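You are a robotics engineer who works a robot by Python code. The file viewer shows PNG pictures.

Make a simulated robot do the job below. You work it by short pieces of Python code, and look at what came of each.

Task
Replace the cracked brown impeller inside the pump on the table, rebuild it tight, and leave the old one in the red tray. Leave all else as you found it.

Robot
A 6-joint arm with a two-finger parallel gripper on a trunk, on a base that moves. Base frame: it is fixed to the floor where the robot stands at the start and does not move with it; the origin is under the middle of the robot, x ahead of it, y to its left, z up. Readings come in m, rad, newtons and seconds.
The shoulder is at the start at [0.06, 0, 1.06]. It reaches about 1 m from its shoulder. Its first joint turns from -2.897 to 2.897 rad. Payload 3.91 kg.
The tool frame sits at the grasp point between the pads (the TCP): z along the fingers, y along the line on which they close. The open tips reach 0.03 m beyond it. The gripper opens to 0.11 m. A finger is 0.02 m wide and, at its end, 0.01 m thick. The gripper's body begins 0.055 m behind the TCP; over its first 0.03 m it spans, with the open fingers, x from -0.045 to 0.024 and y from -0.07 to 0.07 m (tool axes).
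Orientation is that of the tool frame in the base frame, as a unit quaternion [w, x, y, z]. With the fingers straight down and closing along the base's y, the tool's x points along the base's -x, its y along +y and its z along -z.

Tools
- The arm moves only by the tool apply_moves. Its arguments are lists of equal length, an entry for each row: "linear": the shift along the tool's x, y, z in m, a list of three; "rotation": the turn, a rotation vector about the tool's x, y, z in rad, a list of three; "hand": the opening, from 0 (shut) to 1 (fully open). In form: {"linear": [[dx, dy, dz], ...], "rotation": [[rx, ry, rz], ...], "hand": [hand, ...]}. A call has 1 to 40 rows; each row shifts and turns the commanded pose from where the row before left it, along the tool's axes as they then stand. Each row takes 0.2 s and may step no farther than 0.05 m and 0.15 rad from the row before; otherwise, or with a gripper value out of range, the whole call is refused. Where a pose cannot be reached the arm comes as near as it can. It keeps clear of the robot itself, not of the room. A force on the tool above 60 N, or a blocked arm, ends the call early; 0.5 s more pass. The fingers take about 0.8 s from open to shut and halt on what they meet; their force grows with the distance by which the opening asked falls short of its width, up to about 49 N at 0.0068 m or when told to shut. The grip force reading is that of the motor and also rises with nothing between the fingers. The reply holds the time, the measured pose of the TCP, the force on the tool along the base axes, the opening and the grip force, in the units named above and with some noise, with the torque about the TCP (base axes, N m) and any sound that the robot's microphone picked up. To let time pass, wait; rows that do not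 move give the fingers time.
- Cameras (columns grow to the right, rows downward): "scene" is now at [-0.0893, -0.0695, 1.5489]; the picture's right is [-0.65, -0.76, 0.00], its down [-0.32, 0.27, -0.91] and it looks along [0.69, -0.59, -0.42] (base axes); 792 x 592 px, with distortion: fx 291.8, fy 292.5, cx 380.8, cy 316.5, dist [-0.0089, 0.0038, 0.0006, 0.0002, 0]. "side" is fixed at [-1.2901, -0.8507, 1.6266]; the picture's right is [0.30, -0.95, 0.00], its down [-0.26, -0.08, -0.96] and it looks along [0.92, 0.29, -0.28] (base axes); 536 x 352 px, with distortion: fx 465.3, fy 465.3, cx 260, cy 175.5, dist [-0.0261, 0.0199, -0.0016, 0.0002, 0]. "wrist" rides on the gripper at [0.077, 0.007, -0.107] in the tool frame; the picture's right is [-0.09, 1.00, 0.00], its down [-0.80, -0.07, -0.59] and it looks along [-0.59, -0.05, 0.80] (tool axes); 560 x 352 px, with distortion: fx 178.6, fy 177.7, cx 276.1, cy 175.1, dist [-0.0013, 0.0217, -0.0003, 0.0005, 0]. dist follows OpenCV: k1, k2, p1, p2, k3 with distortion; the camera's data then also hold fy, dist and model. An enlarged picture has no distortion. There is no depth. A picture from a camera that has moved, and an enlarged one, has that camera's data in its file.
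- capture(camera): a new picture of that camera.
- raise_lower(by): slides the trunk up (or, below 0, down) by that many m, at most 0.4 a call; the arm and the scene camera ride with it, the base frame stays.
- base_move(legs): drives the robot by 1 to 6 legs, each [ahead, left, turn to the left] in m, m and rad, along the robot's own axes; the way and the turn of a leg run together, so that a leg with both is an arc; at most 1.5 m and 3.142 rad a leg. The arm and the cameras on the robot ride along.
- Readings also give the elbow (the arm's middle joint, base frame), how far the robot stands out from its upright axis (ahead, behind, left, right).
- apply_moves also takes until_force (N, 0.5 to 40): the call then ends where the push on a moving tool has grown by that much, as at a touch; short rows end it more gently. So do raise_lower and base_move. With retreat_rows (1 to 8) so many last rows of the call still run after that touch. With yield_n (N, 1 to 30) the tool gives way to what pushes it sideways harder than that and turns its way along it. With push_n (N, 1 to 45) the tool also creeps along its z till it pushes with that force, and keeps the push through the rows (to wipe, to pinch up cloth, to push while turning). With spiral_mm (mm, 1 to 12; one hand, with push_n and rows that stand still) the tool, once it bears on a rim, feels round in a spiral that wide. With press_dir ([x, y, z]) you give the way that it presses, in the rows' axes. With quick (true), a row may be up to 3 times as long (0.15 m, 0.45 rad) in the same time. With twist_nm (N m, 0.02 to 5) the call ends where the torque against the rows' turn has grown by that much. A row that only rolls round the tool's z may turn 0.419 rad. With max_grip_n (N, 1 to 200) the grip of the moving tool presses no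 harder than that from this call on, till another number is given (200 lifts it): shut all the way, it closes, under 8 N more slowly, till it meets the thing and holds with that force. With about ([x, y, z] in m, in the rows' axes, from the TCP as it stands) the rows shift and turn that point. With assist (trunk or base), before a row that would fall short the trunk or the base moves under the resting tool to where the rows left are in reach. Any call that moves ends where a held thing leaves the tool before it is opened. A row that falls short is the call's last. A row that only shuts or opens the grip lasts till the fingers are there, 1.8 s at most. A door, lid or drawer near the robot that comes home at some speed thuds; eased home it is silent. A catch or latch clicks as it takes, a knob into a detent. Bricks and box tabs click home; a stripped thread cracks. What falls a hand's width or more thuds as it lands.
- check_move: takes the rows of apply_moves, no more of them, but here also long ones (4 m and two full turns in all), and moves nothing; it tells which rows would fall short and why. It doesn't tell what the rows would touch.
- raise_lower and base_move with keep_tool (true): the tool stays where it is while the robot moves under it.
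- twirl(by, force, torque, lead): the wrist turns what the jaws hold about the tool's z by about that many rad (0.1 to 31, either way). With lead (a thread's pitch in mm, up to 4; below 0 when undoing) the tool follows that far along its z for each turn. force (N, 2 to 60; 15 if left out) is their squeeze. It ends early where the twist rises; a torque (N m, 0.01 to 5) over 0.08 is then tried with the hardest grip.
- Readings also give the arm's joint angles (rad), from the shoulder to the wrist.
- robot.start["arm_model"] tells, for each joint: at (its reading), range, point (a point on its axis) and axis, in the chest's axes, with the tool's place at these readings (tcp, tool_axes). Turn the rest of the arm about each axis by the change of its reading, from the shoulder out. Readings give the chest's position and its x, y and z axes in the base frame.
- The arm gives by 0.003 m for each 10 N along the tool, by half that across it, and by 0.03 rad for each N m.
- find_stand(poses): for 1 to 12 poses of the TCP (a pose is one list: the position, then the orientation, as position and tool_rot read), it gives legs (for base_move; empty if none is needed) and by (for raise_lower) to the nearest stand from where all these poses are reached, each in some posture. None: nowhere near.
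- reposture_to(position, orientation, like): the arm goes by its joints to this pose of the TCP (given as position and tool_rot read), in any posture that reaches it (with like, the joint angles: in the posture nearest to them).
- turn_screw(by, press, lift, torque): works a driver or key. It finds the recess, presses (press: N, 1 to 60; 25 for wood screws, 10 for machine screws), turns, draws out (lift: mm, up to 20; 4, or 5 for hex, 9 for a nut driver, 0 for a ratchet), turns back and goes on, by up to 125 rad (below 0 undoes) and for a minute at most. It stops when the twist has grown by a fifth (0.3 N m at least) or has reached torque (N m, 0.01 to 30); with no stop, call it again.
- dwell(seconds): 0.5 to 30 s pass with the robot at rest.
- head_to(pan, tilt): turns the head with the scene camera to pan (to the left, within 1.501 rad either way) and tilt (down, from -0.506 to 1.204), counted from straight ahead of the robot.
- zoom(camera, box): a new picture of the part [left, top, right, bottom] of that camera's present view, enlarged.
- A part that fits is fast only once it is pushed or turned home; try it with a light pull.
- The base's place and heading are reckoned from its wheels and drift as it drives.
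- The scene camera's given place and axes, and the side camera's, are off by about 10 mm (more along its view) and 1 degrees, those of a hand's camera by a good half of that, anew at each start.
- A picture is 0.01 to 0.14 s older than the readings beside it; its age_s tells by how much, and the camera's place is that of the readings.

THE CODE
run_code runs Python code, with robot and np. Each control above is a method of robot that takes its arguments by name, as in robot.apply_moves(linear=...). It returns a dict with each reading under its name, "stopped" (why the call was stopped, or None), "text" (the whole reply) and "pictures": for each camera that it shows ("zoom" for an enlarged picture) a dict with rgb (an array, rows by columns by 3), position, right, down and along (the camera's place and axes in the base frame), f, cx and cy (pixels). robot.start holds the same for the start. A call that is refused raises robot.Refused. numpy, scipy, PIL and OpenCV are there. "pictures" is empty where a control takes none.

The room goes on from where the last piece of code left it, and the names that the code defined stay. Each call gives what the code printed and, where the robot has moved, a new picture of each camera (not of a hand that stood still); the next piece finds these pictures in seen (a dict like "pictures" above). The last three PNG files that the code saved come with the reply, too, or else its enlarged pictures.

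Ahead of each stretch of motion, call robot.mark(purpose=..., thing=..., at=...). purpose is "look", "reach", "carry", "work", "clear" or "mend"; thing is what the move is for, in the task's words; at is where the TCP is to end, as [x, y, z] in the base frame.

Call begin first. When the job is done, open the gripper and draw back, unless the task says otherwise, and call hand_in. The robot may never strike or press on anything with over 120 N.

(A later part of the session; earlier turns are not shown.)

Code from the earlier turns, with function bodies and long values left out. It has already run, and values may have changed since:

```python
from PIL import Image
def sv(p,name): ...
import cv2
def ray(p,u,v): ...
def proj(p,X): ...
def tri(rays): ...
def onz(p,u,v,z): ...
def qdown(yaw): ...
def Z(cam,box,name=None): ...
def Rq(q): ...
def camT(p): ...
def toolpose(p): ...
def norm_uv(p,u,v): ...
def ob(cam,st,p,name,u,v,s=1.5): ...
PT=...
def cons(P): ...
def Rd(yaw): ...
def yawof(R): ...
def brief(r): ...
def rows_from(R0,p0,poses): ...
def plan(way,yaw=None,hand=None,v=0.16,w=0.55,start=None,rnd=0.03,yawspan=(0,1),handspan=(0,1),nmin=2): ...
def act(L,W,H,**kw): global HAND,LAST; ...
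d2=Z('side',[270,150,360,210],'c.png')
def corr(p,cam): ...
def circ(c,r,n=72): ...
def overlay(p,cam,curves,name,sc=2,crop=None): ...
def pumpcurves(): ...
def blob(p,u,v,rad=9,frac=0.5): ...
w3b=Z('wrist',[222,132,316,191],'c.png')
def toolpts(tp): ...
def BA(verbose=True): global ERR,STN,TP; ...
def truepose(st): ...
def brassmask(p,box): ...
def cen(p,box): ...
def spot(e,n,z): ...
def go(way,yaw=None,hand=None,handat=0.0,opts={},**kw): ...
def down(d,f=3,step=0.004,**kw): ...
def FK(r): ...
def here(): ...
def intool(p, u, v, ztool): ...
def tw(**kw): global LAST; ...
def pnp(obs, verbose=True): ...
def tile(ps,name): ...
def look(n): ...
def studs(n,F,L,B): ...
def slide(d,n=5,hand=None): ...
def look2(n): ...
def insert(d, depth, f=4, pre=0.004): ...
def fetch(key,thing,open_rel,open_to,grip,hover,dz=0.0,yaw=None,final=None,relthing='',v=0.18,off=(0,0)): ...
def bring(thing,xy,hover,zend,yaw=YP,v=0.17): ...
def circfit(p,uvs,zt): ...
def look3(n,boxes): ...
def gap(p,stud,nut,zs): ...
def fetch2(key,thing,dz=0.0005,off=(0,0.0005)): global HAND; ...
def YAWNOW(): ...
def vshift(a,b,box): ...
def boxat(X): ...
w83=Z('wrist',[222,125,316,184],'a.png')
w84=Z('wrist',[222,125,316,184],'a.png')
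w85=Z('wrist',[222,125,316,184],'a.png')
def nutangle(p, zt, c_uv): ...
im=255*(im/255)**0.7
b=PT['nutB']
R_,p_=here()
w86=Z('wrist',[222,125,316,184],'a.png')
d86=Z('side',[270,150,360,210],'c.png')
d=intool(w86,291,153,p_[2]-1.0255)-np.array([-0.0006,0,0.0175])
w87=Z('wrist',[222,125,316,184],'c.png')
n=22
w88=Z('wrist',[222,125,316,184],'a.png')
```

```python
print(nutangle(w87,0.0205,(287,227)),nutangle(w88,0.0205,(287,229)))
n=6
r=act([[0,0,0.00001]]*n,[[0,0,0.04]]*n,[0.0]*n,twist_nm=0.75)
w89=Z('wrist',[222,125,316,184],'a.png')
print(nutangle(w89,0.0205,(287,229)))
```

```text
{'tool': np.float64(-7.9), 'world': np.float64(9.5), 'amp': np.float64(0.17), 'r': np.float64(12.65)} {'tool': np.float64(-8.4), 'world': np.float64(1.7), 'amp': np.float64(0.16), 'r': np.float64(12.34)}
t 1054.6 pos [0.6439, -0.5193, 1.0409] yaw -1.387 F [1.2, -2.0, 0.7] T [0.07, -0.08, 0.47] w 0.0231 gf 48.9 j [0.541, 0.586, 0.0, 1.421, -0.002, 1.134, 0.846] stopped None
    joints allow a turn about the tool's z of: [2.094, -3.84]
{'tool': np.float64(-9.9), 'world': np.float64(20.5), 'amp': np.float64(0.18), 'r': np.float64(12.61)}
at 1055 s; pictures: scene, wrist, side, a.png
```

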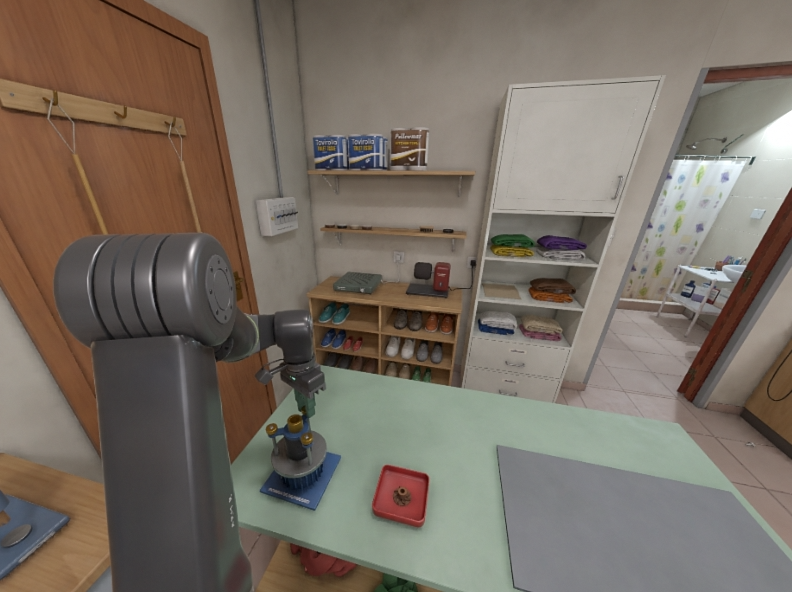

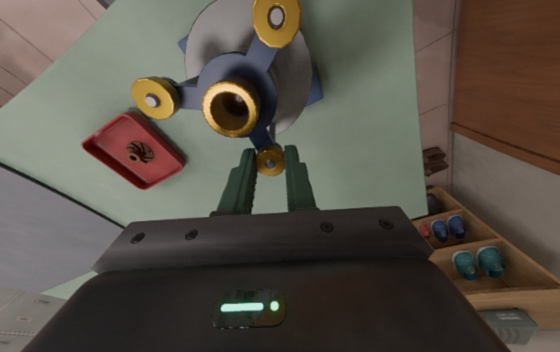

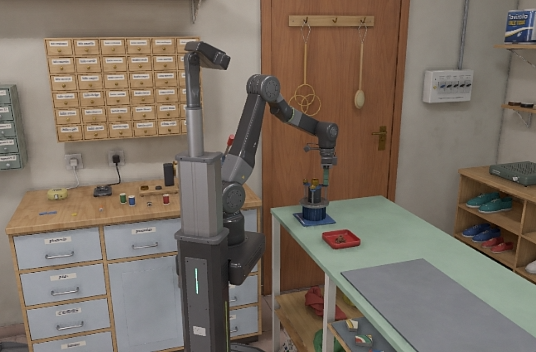

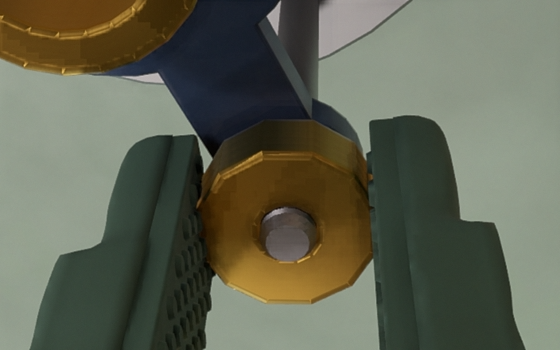

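```python
R_,p_=here()
robot.mark(purpose='clear',thing='back thumb nut of the pump',at=[p_[0],p_[1],1.085])
r=act([[0,0,0]],[[0,0,0]],[0.037/0.11])
b=PT['nutL']
robot.mark(purpose='reach',thing='left thumb nut of the pump',at=[b[0],b[1],1.0435])
r=go([[p_[0],p_[1],1.092],[b[0],b[1],1.092],[b[0],b[1],1.066]],yaw=-1.379,yawspan=(0.18,0.85),v=0.1,w=0.72,rnd=0.02)
R_,p_=here(); print(p_)
w90=Z('wrist',[222,125,316,184],'a.png')
s90=Z('scene',[230,375,362,474],'b.png')
```

```text
t 1055.3 pos [0.6424, -0.5188, 1.0419] yaw -1.392 F [-0.4, 0.5, -0.6] T [0.04, 0.0, -0.01] w 0.0373 gf 0.1 j [0.541, 0.586, 0.0, 1.422, -0.002, 1.136, 0.855] stopped None
    mean force: [0.97, -0.47, -0.17]
    joints allow a turn about the tool's z of: [2.094, -3.84]
t 1057.8 pos [0.6407, -0.4288, 1.0671] yaw -1.389 F [-0.5, -0.6, -0.4] T [0.02, 0.0, -0.03] w 0.0373 gf 0.2 j [0.374, 0.452, 0.0, 1.552, -0.002, 1.14, 1.016] stopped None
    joints allow a turn about the tool's z of: [1.92, -4.014]
[ 0.6401 -0.4281  1.0667]
at 1058 s; pictures: scene, wrist, side, a.png, b.png
```

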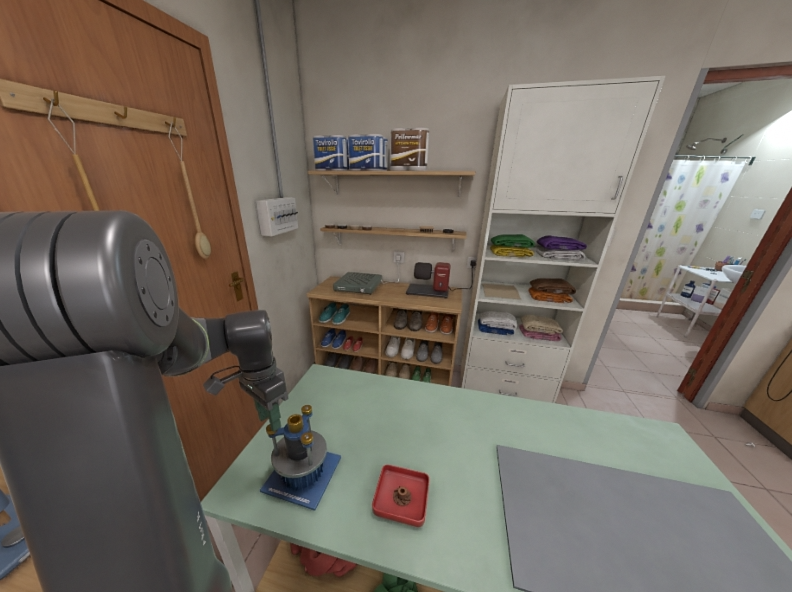

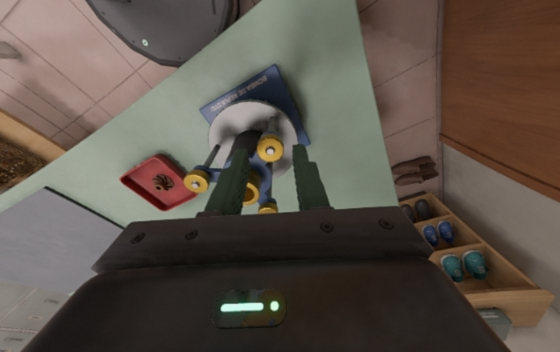

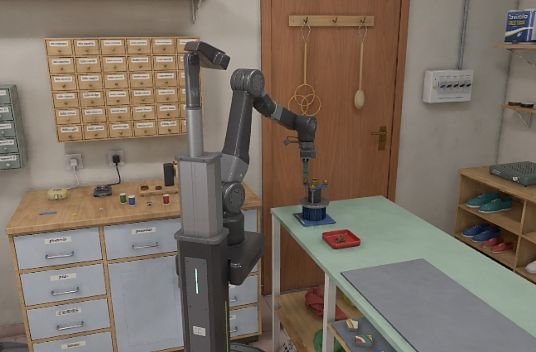

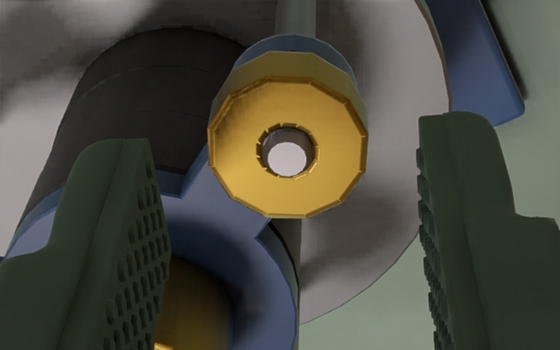

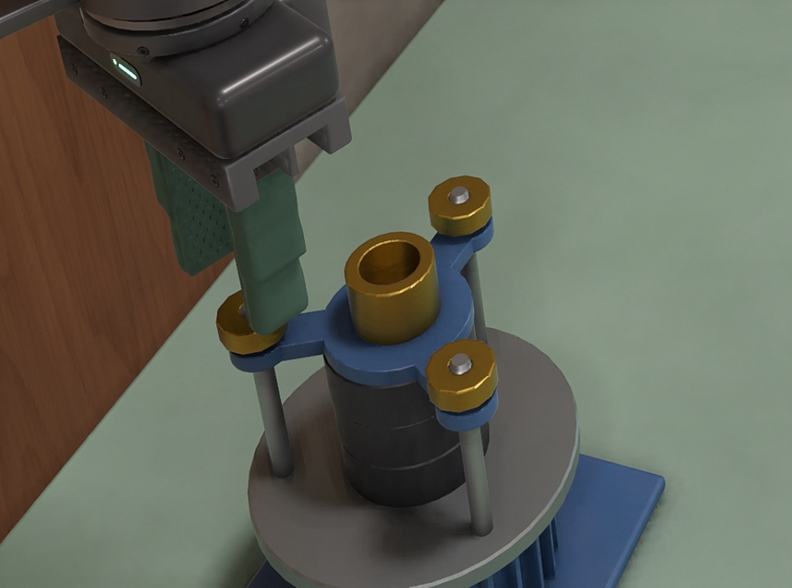

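```python
print(nutangle(w90,p_[2]-1.0225,(288,149)))
d=intool(w90,287,159,p_[2]-1.0255)-np.array([-0.0006,0,0.0175]); print(d)
r=slide(d,n=4)
robot.mark(purpose='work',thing='left thumb nut of the pump',at=[b[0],b[1],1.043])
r=act([[0,0,0]],[[0,0,0]],[0.0],max_grip_n=200)
w91=Z('wrist',[222,125,316,184],'c.png')
W_=[[0,0,0.12]]*4+[[0,0,0.05]]*22; n=len(W_)
r=act([[0,0,0.00001]]*n,W_,[0.0]*n,twist_nm=0.5)
w92=Z('wrist',[222,125,316,184],'a.png')
s92=Z('scene',[230,375,362,474],'b.png')
```

```text
{'tool': np.float64(-8.2), 'world': np.float64(18.7), 'amp': np.float64(0.19), 'r': np.float64(12.53)}
[-0.0009 -0.0009  0.0237]
t 1058.9 pos [0.6398, -0.4291, 1.0436] yaw -1.389 F [0.0, 0.5, -1.1] T [0.01, 0.01, 0.01] w 0.0373 gf 0.0 j [0.375, 0.483, 0.0, 1.583, -0.002, 1.077, 1.012] stopped None
    joints allow a turn about the tool's z of: [1.92, -4.014]
t 1059.7 pos [0.6398, -0.4296, 1.0419] yaw -1.389 F [-2.3, -0.4, 0.9] T [-0.01, 0.03, 0.0] w 0.023 gf 49.3 j [0.375, 0.485, 0.0, 1.583, -0.002, 1.077, 1.012] stopped None
    mean force: [-0.5, -0.02, 0.08]
    joints allow a turn about the tool's z of: [1.92, -4.014]
t 1067.3 pos [0.6397, -0.4293, 1.0417] yaw -2.553 F [-0.7, -0.1, 1.0] T [-0.1, -0.03, -0.01] w 0.0232 gf 49.4 j [0.375, 0.485, 0.0, 1.583, -0.002, 1.077, 2.18] stopped stopped in row 19: the torque grew by the amount asked; the commanded pose is now the measured one
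    joints allow a turn about the tool's z of: [0.698, -5.061]
    stopped in row 19: the torque grew by the amount asked; the commanded pose is now the measured one
at 1067 s; pictures: scene, wrist, side, c.png, a.png, b.png
```

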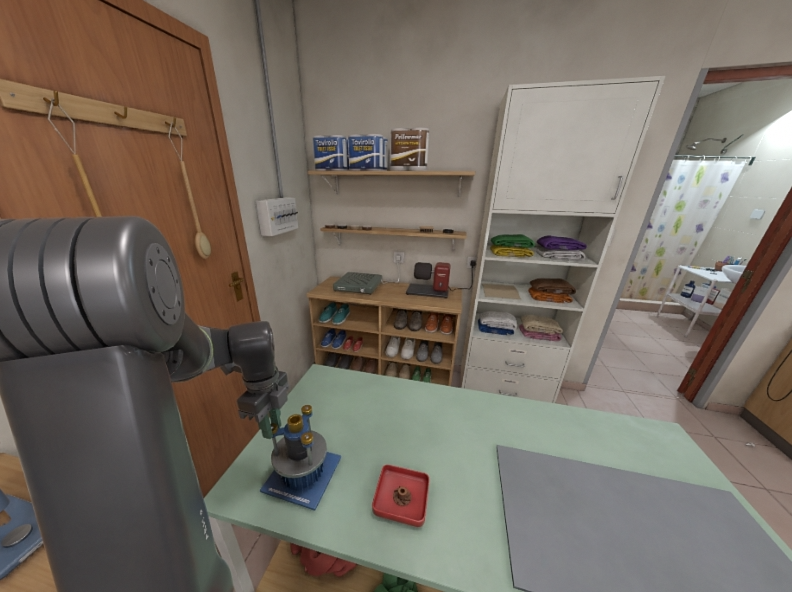

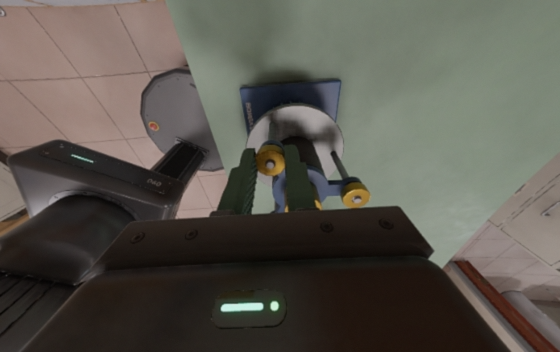

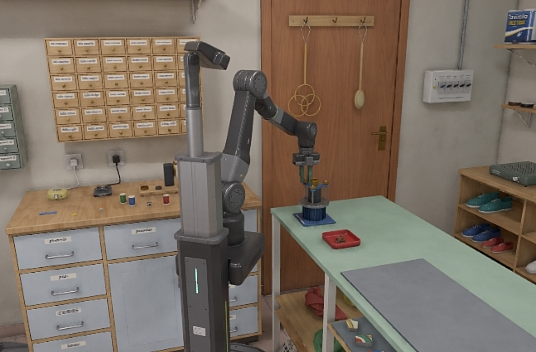

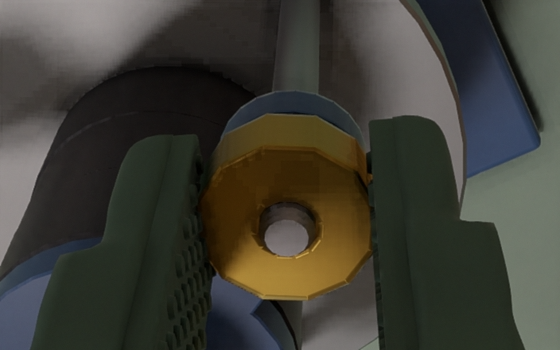

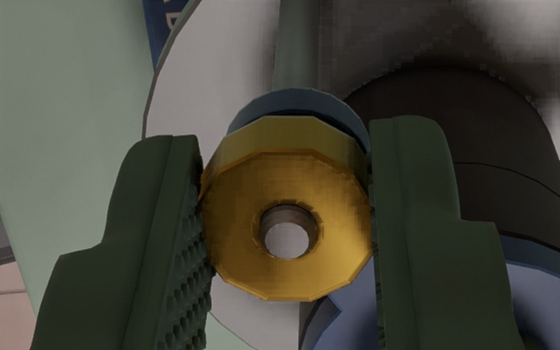

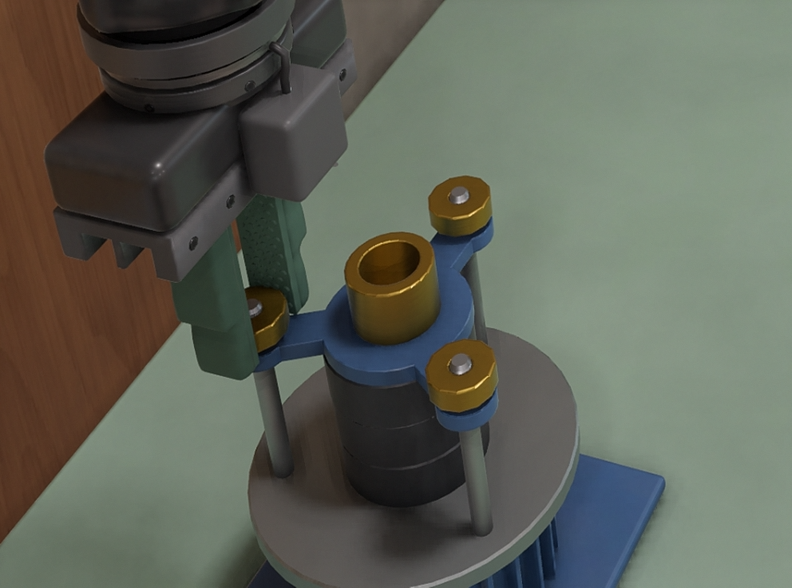

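```python
R_,p_=here()
robot.mark(purpose='clear',thing='left thumb nut of the pump',at=[p_[0],p_[1],1.085])
r=act([[0,0,0]],[[0,0,0]],[0.037/0.11])
b=PT['nutF']
robot.mark(purpose='reach',thing='front thumb nut of the pump',at=[b[0],b[1],1.0435])
r=go([[p_[0],p_[1],1.092],[b[0],b[1],1.092],[b[0],b[1],1.066]],yaw=-2.307,yawspan=(0.18,0.85),v=0.1,w=0.72,rnd=0.02)
R_,p_=here(); print(p_)
w93=Z('wrist',[222,125,316,184],'a.png')
s93=Z('scene',[230,375,362,474],'b.png')
```

```text
t 1068.2 pos [0.6398, -0.4293, 1.0417] yaw -2.553 F [0.6, 0.7, 1.1] T [-0.01, -0.01, 0.0] w 0.037 gf 0.0 j [0.375, 0.485, 0.0, 1.583, -0.002, 1.077, 2.178] stopped None
    mean force: [-0.14, -0.03, 0.71]
    joints allow a turn about the tool's z of: [0.698, -5.061]
t 1070.7 pos [0.5616, -0.4779, 1.0657] yaw -2.307 F [0.9, -0.3, -0.1] T [-0.02, -0.02, 0.01] w 0.037 gf 0.0 j [0.555, 0.379, 0.0, 1.658, -0.002, 1.101, 1.751] stopped None
    joints allow a turn about the tool's z of: [1.222, -4.712]
[ 0.5618 -0.4769  1.0659]
at 1071 s; pictures: scene, wrist, side, a.png, b.png
```

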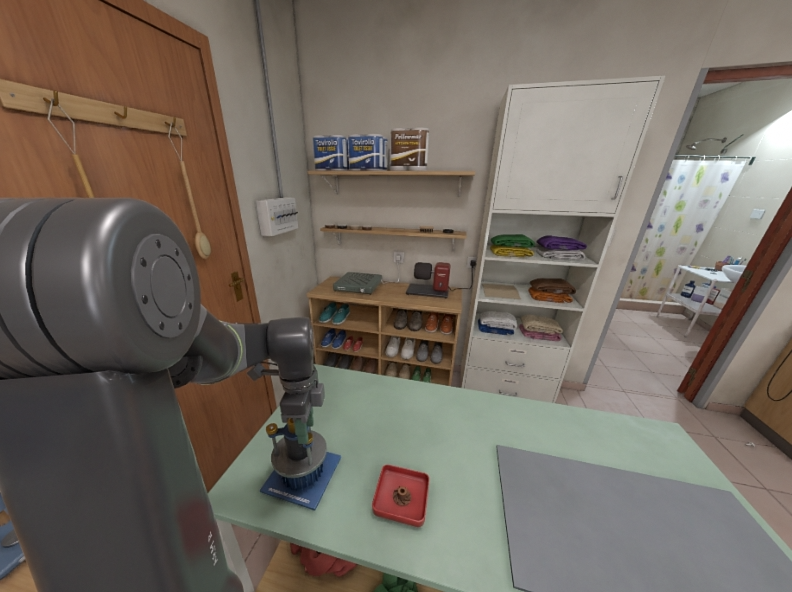

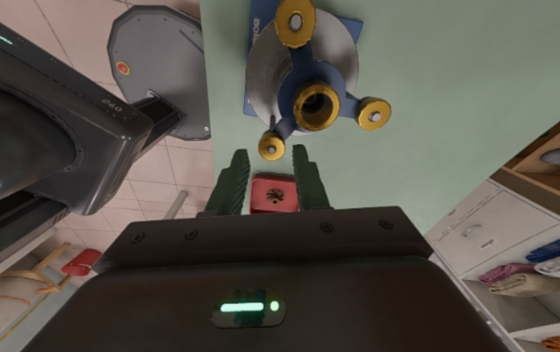

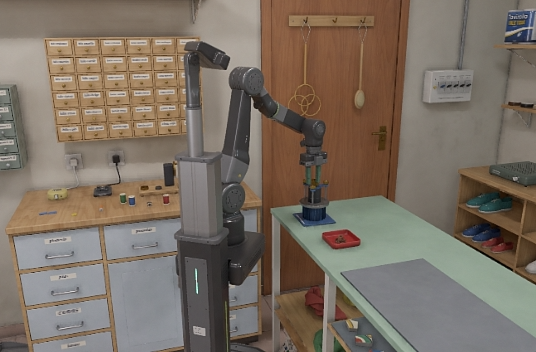

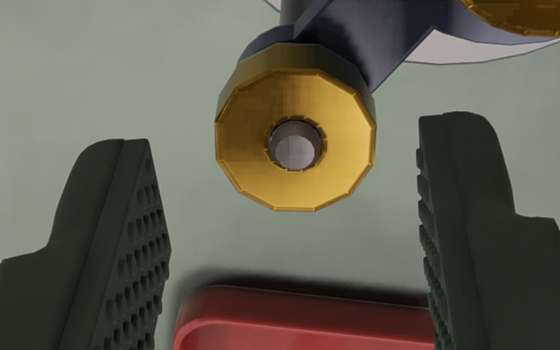

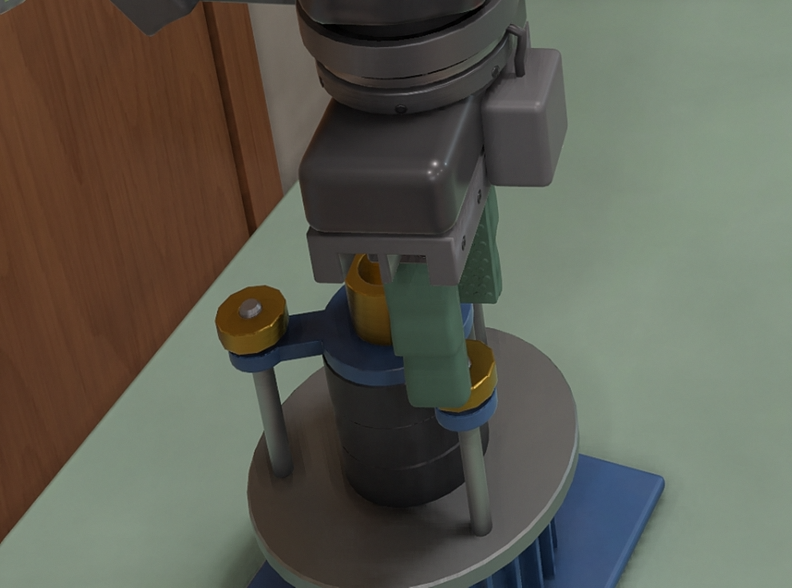

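```python
print(nutangle(w93,p_[2]-1.0225,(295,141)))
d=intool(w93,294,152,p_[2]-1.0255)-np.array([-0.0003,0,0.0178]); print(d)
r=slide(d,n=4)
robot.mark(purpose='work',thing='front thumb nut of the pump',at=[b[0],b[1],1.043])
r=act([[0,0,0]],[[0,0,0]],[0.0],max_grip_n=200)
w94=Z('wrist',[222,125,316,184],'c.png')
W_=[[0,0,0.04]]*14; n=len(W_)
r=act([[0,0,0.00001]]*n,W_,[0.0]*n,twist_nm=0.5)
w95=Z('wrist',[222,125,316,184],'a.png')
s95=Z('scene',[230,375,362,474],'b.png')
```

```text
{'tool': np.float64(-8.5), 'world': np.float64(26.4), 'amp': np.float64(0.18), 'r': np.float64(12.53)}
[0.0003 0.0004 0.0226]
t 1071.7 pos [0.5637, -0.4771, 1.0431] yaw -2.307 F [-0.1, 0.2, -0.7] T [-0.01, 0.01, -0.03] w 0.037 gf 0.0 j [0.553, 0.414, 0.0, 1.686, -0.002, 1.038, 1.754] stopped None
    joints allow a turn about the tool's z of: [1.222, -4.712]
t 1072.5 pos [0.5636, -0.4772, 1.0436] yaw -2.307 F [-0.2, 0.5, 0.7] T [0.03, 0.14, 0.05] w 0.0246 gf 49.0 j [0.555, 0.414, 0.0, 1.684, -0.002, 1.042, 1.752] stopped None
    mean force: [0.02, 0.46, -0.21]
    joints allow a turn about the tool's z of: [1.222, -4.712]
t 1076.0 pos [0.5633, -0.4774, 1.0434] yaw -2.848 F [-0.8, -0.3, 2.3] T [-0.01, -0.01, 0.55] w 0.023 gf 49.3 j [0.557, 0.414, 0.0, 1.684, 0.0, 1.042, 2.293] stopped None
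    joints allow a turn about the tool's z of: [0.698, -5.236]
at 1076 s; pictures: scene, wrist, side, c.png, a.png, b.png
```

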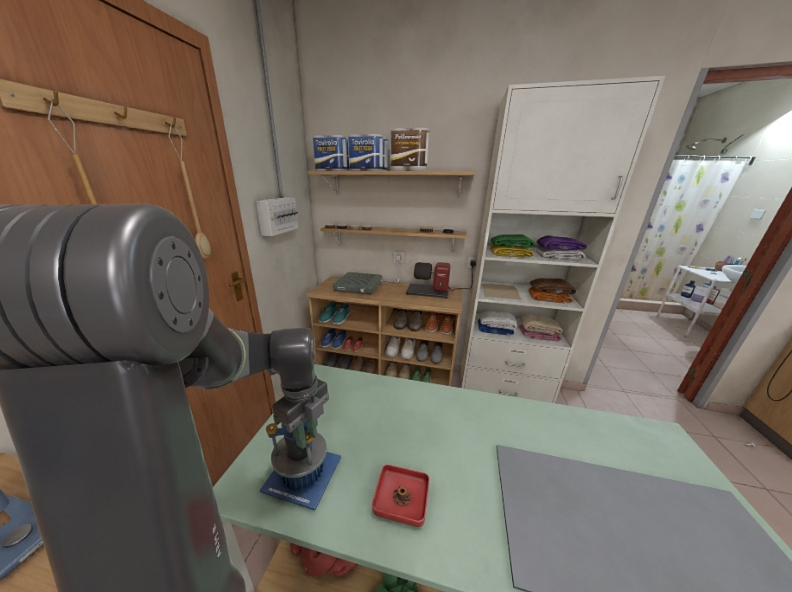

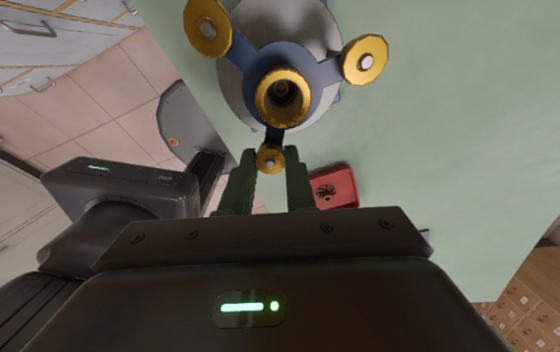

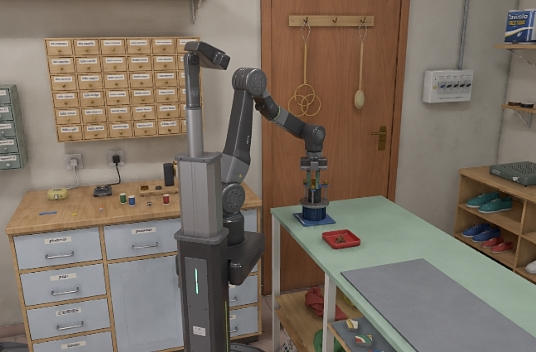

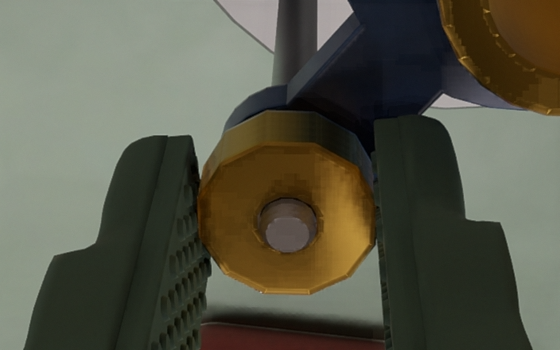

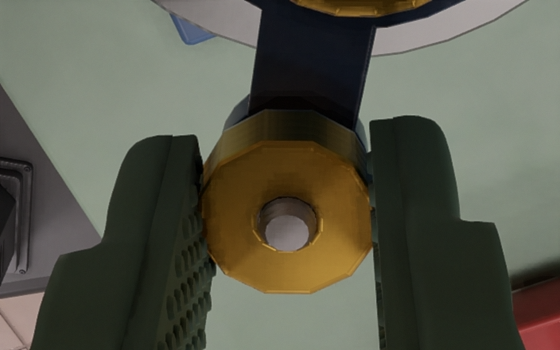

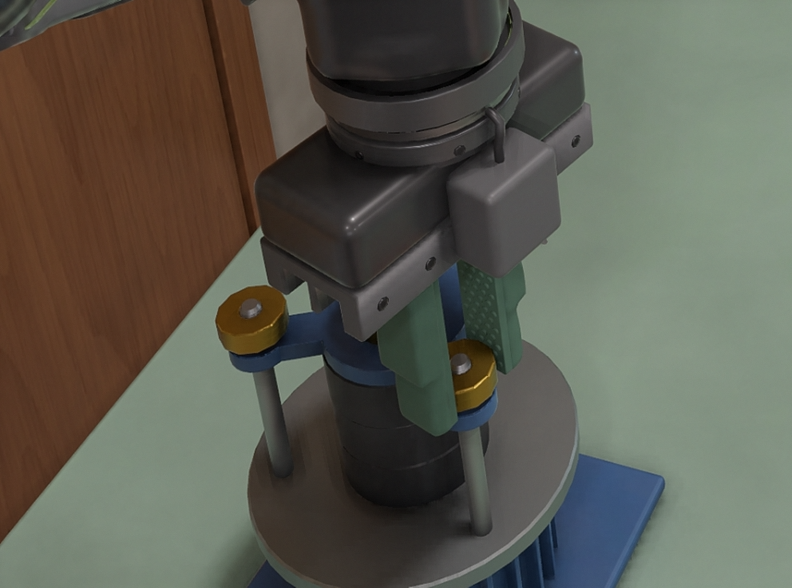

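```python
R_,p_=here()
tgt=[0.585,-0.31,1.17]
robot.mark(purpose='clear',thing='pump',at=tgt)
r=act([[0,0,0]],[[0,0,0]],[0.038/0.11])
r=go([[p_[0],p_[1],1.14],tgt],yaw=-1.6,hand=1.0,handat=0.35,yawspan=(0.2,1.0),v=0.13,w=0.7,rnd=0.04)
sF=Z('scene',[235,398,367,497],'a.png')
dF=Z('side',[270,150,360,210])
sT=Z('scene',[250,380,580,590],'b.png')
im=np.hstack([p['rgb'][150:345,165:365] for p in (d2,dF)]); Image.fromarray(cv2.resize(im.astype('uint8'),None,fx=4,fy=4,interpolation=cv2.INTER_CUBIC)).save('c.png')
print('side px F,B,L (up is +)',vshift(d2,dF,(234,207,275,230)),vshift(d2,dF,(310,170,352,204)),vshift(d2,dF,(192,162,232,196)))
```

```text
t 1076.7 pos [0.5632, -0.477, 1.0435] yaw -2.863 F [1.4, -0.7, 0.8] T [-0.01, 0.01, 0.01] w 0.0383 gf 0.0 j [0.555, 0.414, 0.0, 1.684, 0.002, 1.044, 2.309] stopped None
    mean force: [-0.43, -0.29, 0.94]
    joints allow a turn about the tool's z of: [0.698, -5.236]
t 1080.8 pos [0.5857, -0.3102, 1.1695] yaw -1.605 F [1.0, 0.0, 0.1] T [0.01, 0.0, -0.04] w 0.1097 gf 0.2 j [0.12, 0.127, 0.0, 1.637, -0.003, 1.372, 1.487] stopped None
    joints allow a turn about the tool's z of: [1.396, -4.363]
side px F,B,L (up is +) -0.13309226097318572 0.03265807741134097 0.05045903789404704
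at 1081 s; pictures: scene, wrist, side, a.png, b.png, c.png
```

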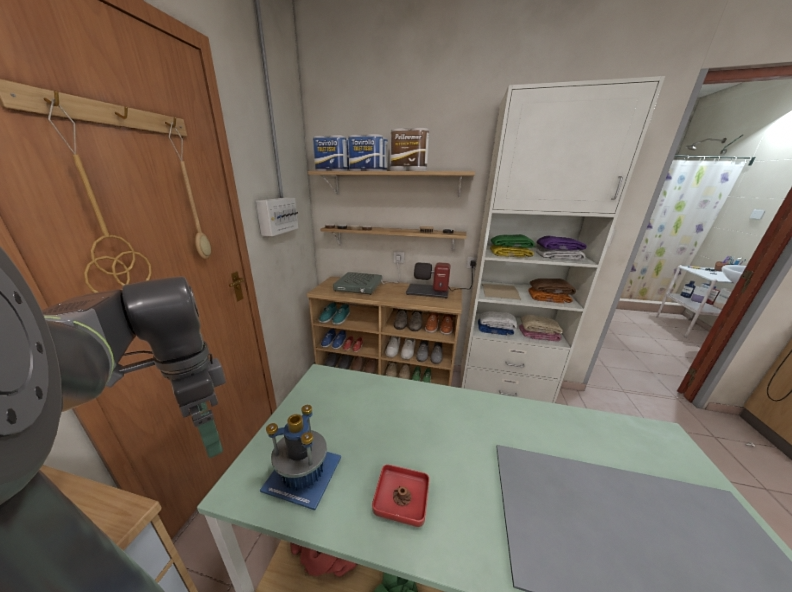

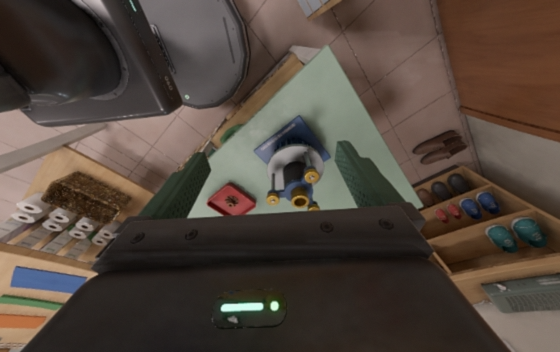

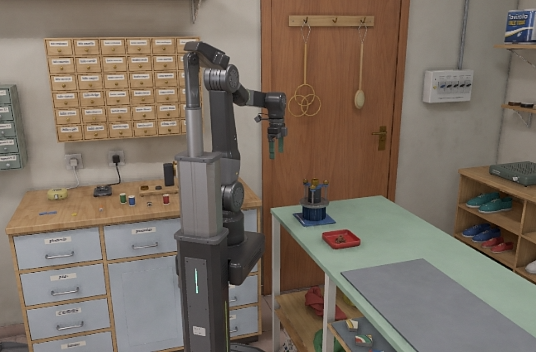

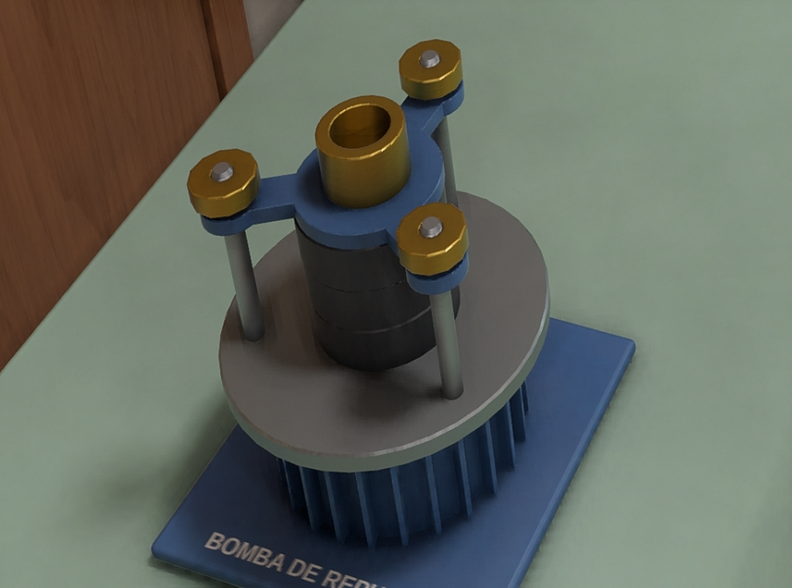

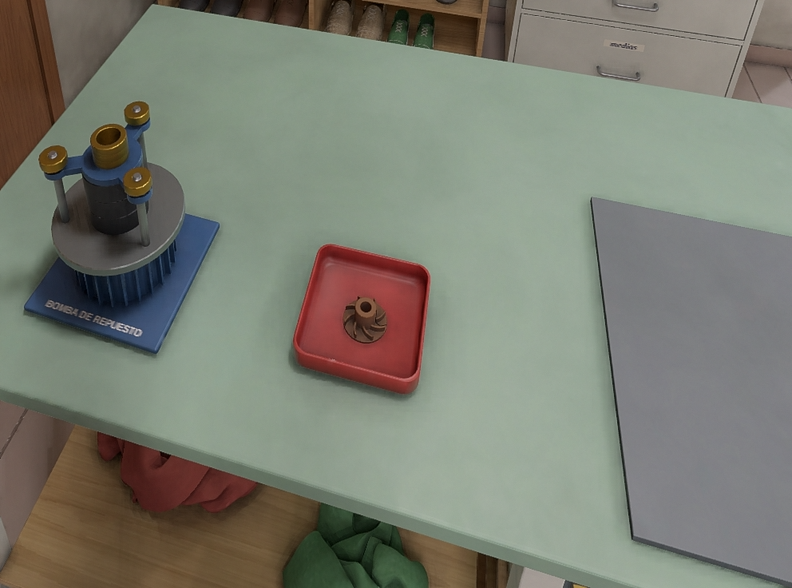

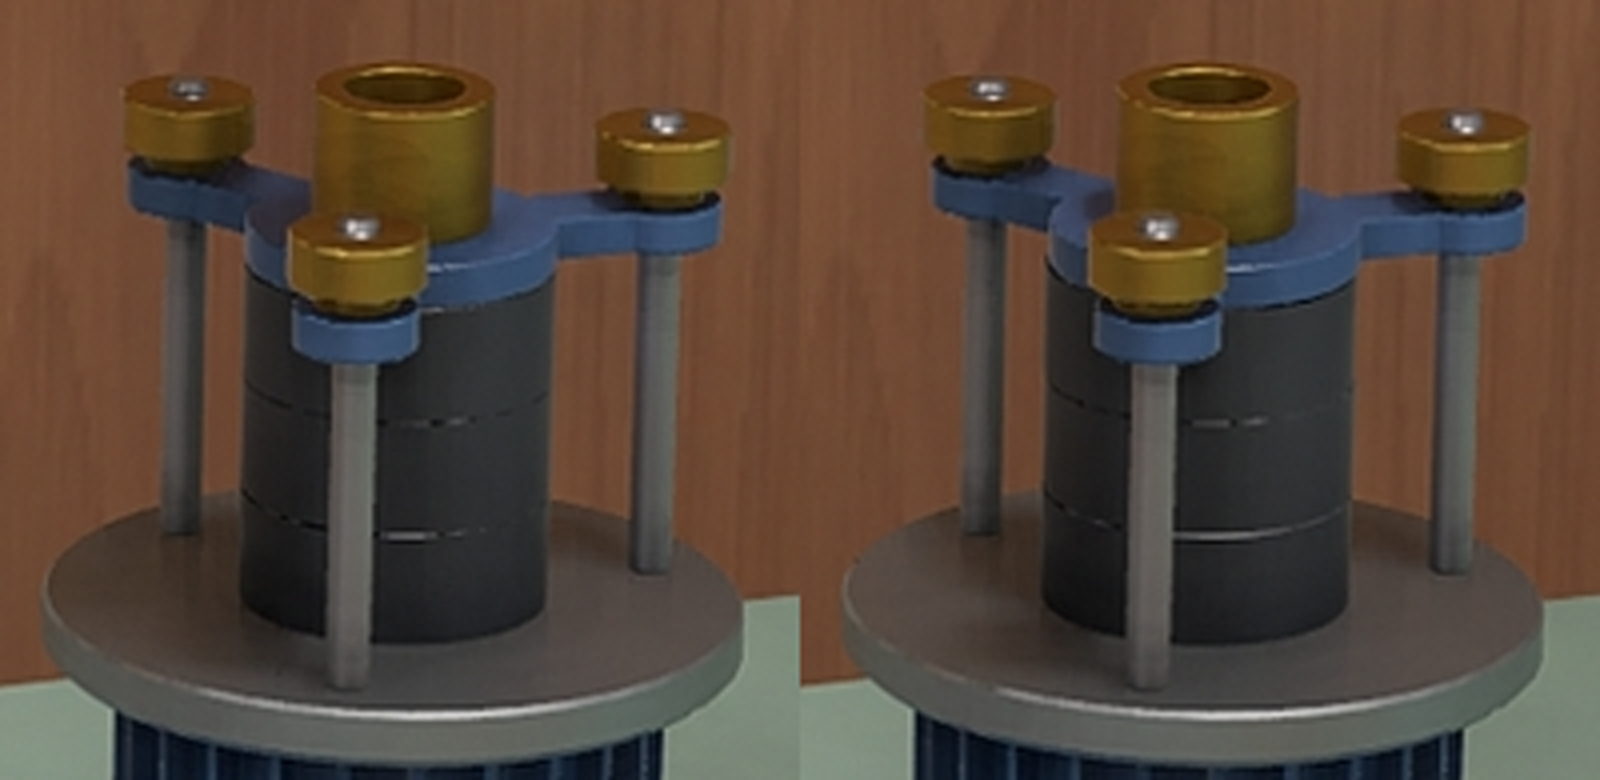

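Request:
hand_in()

```text
Handed in.
```

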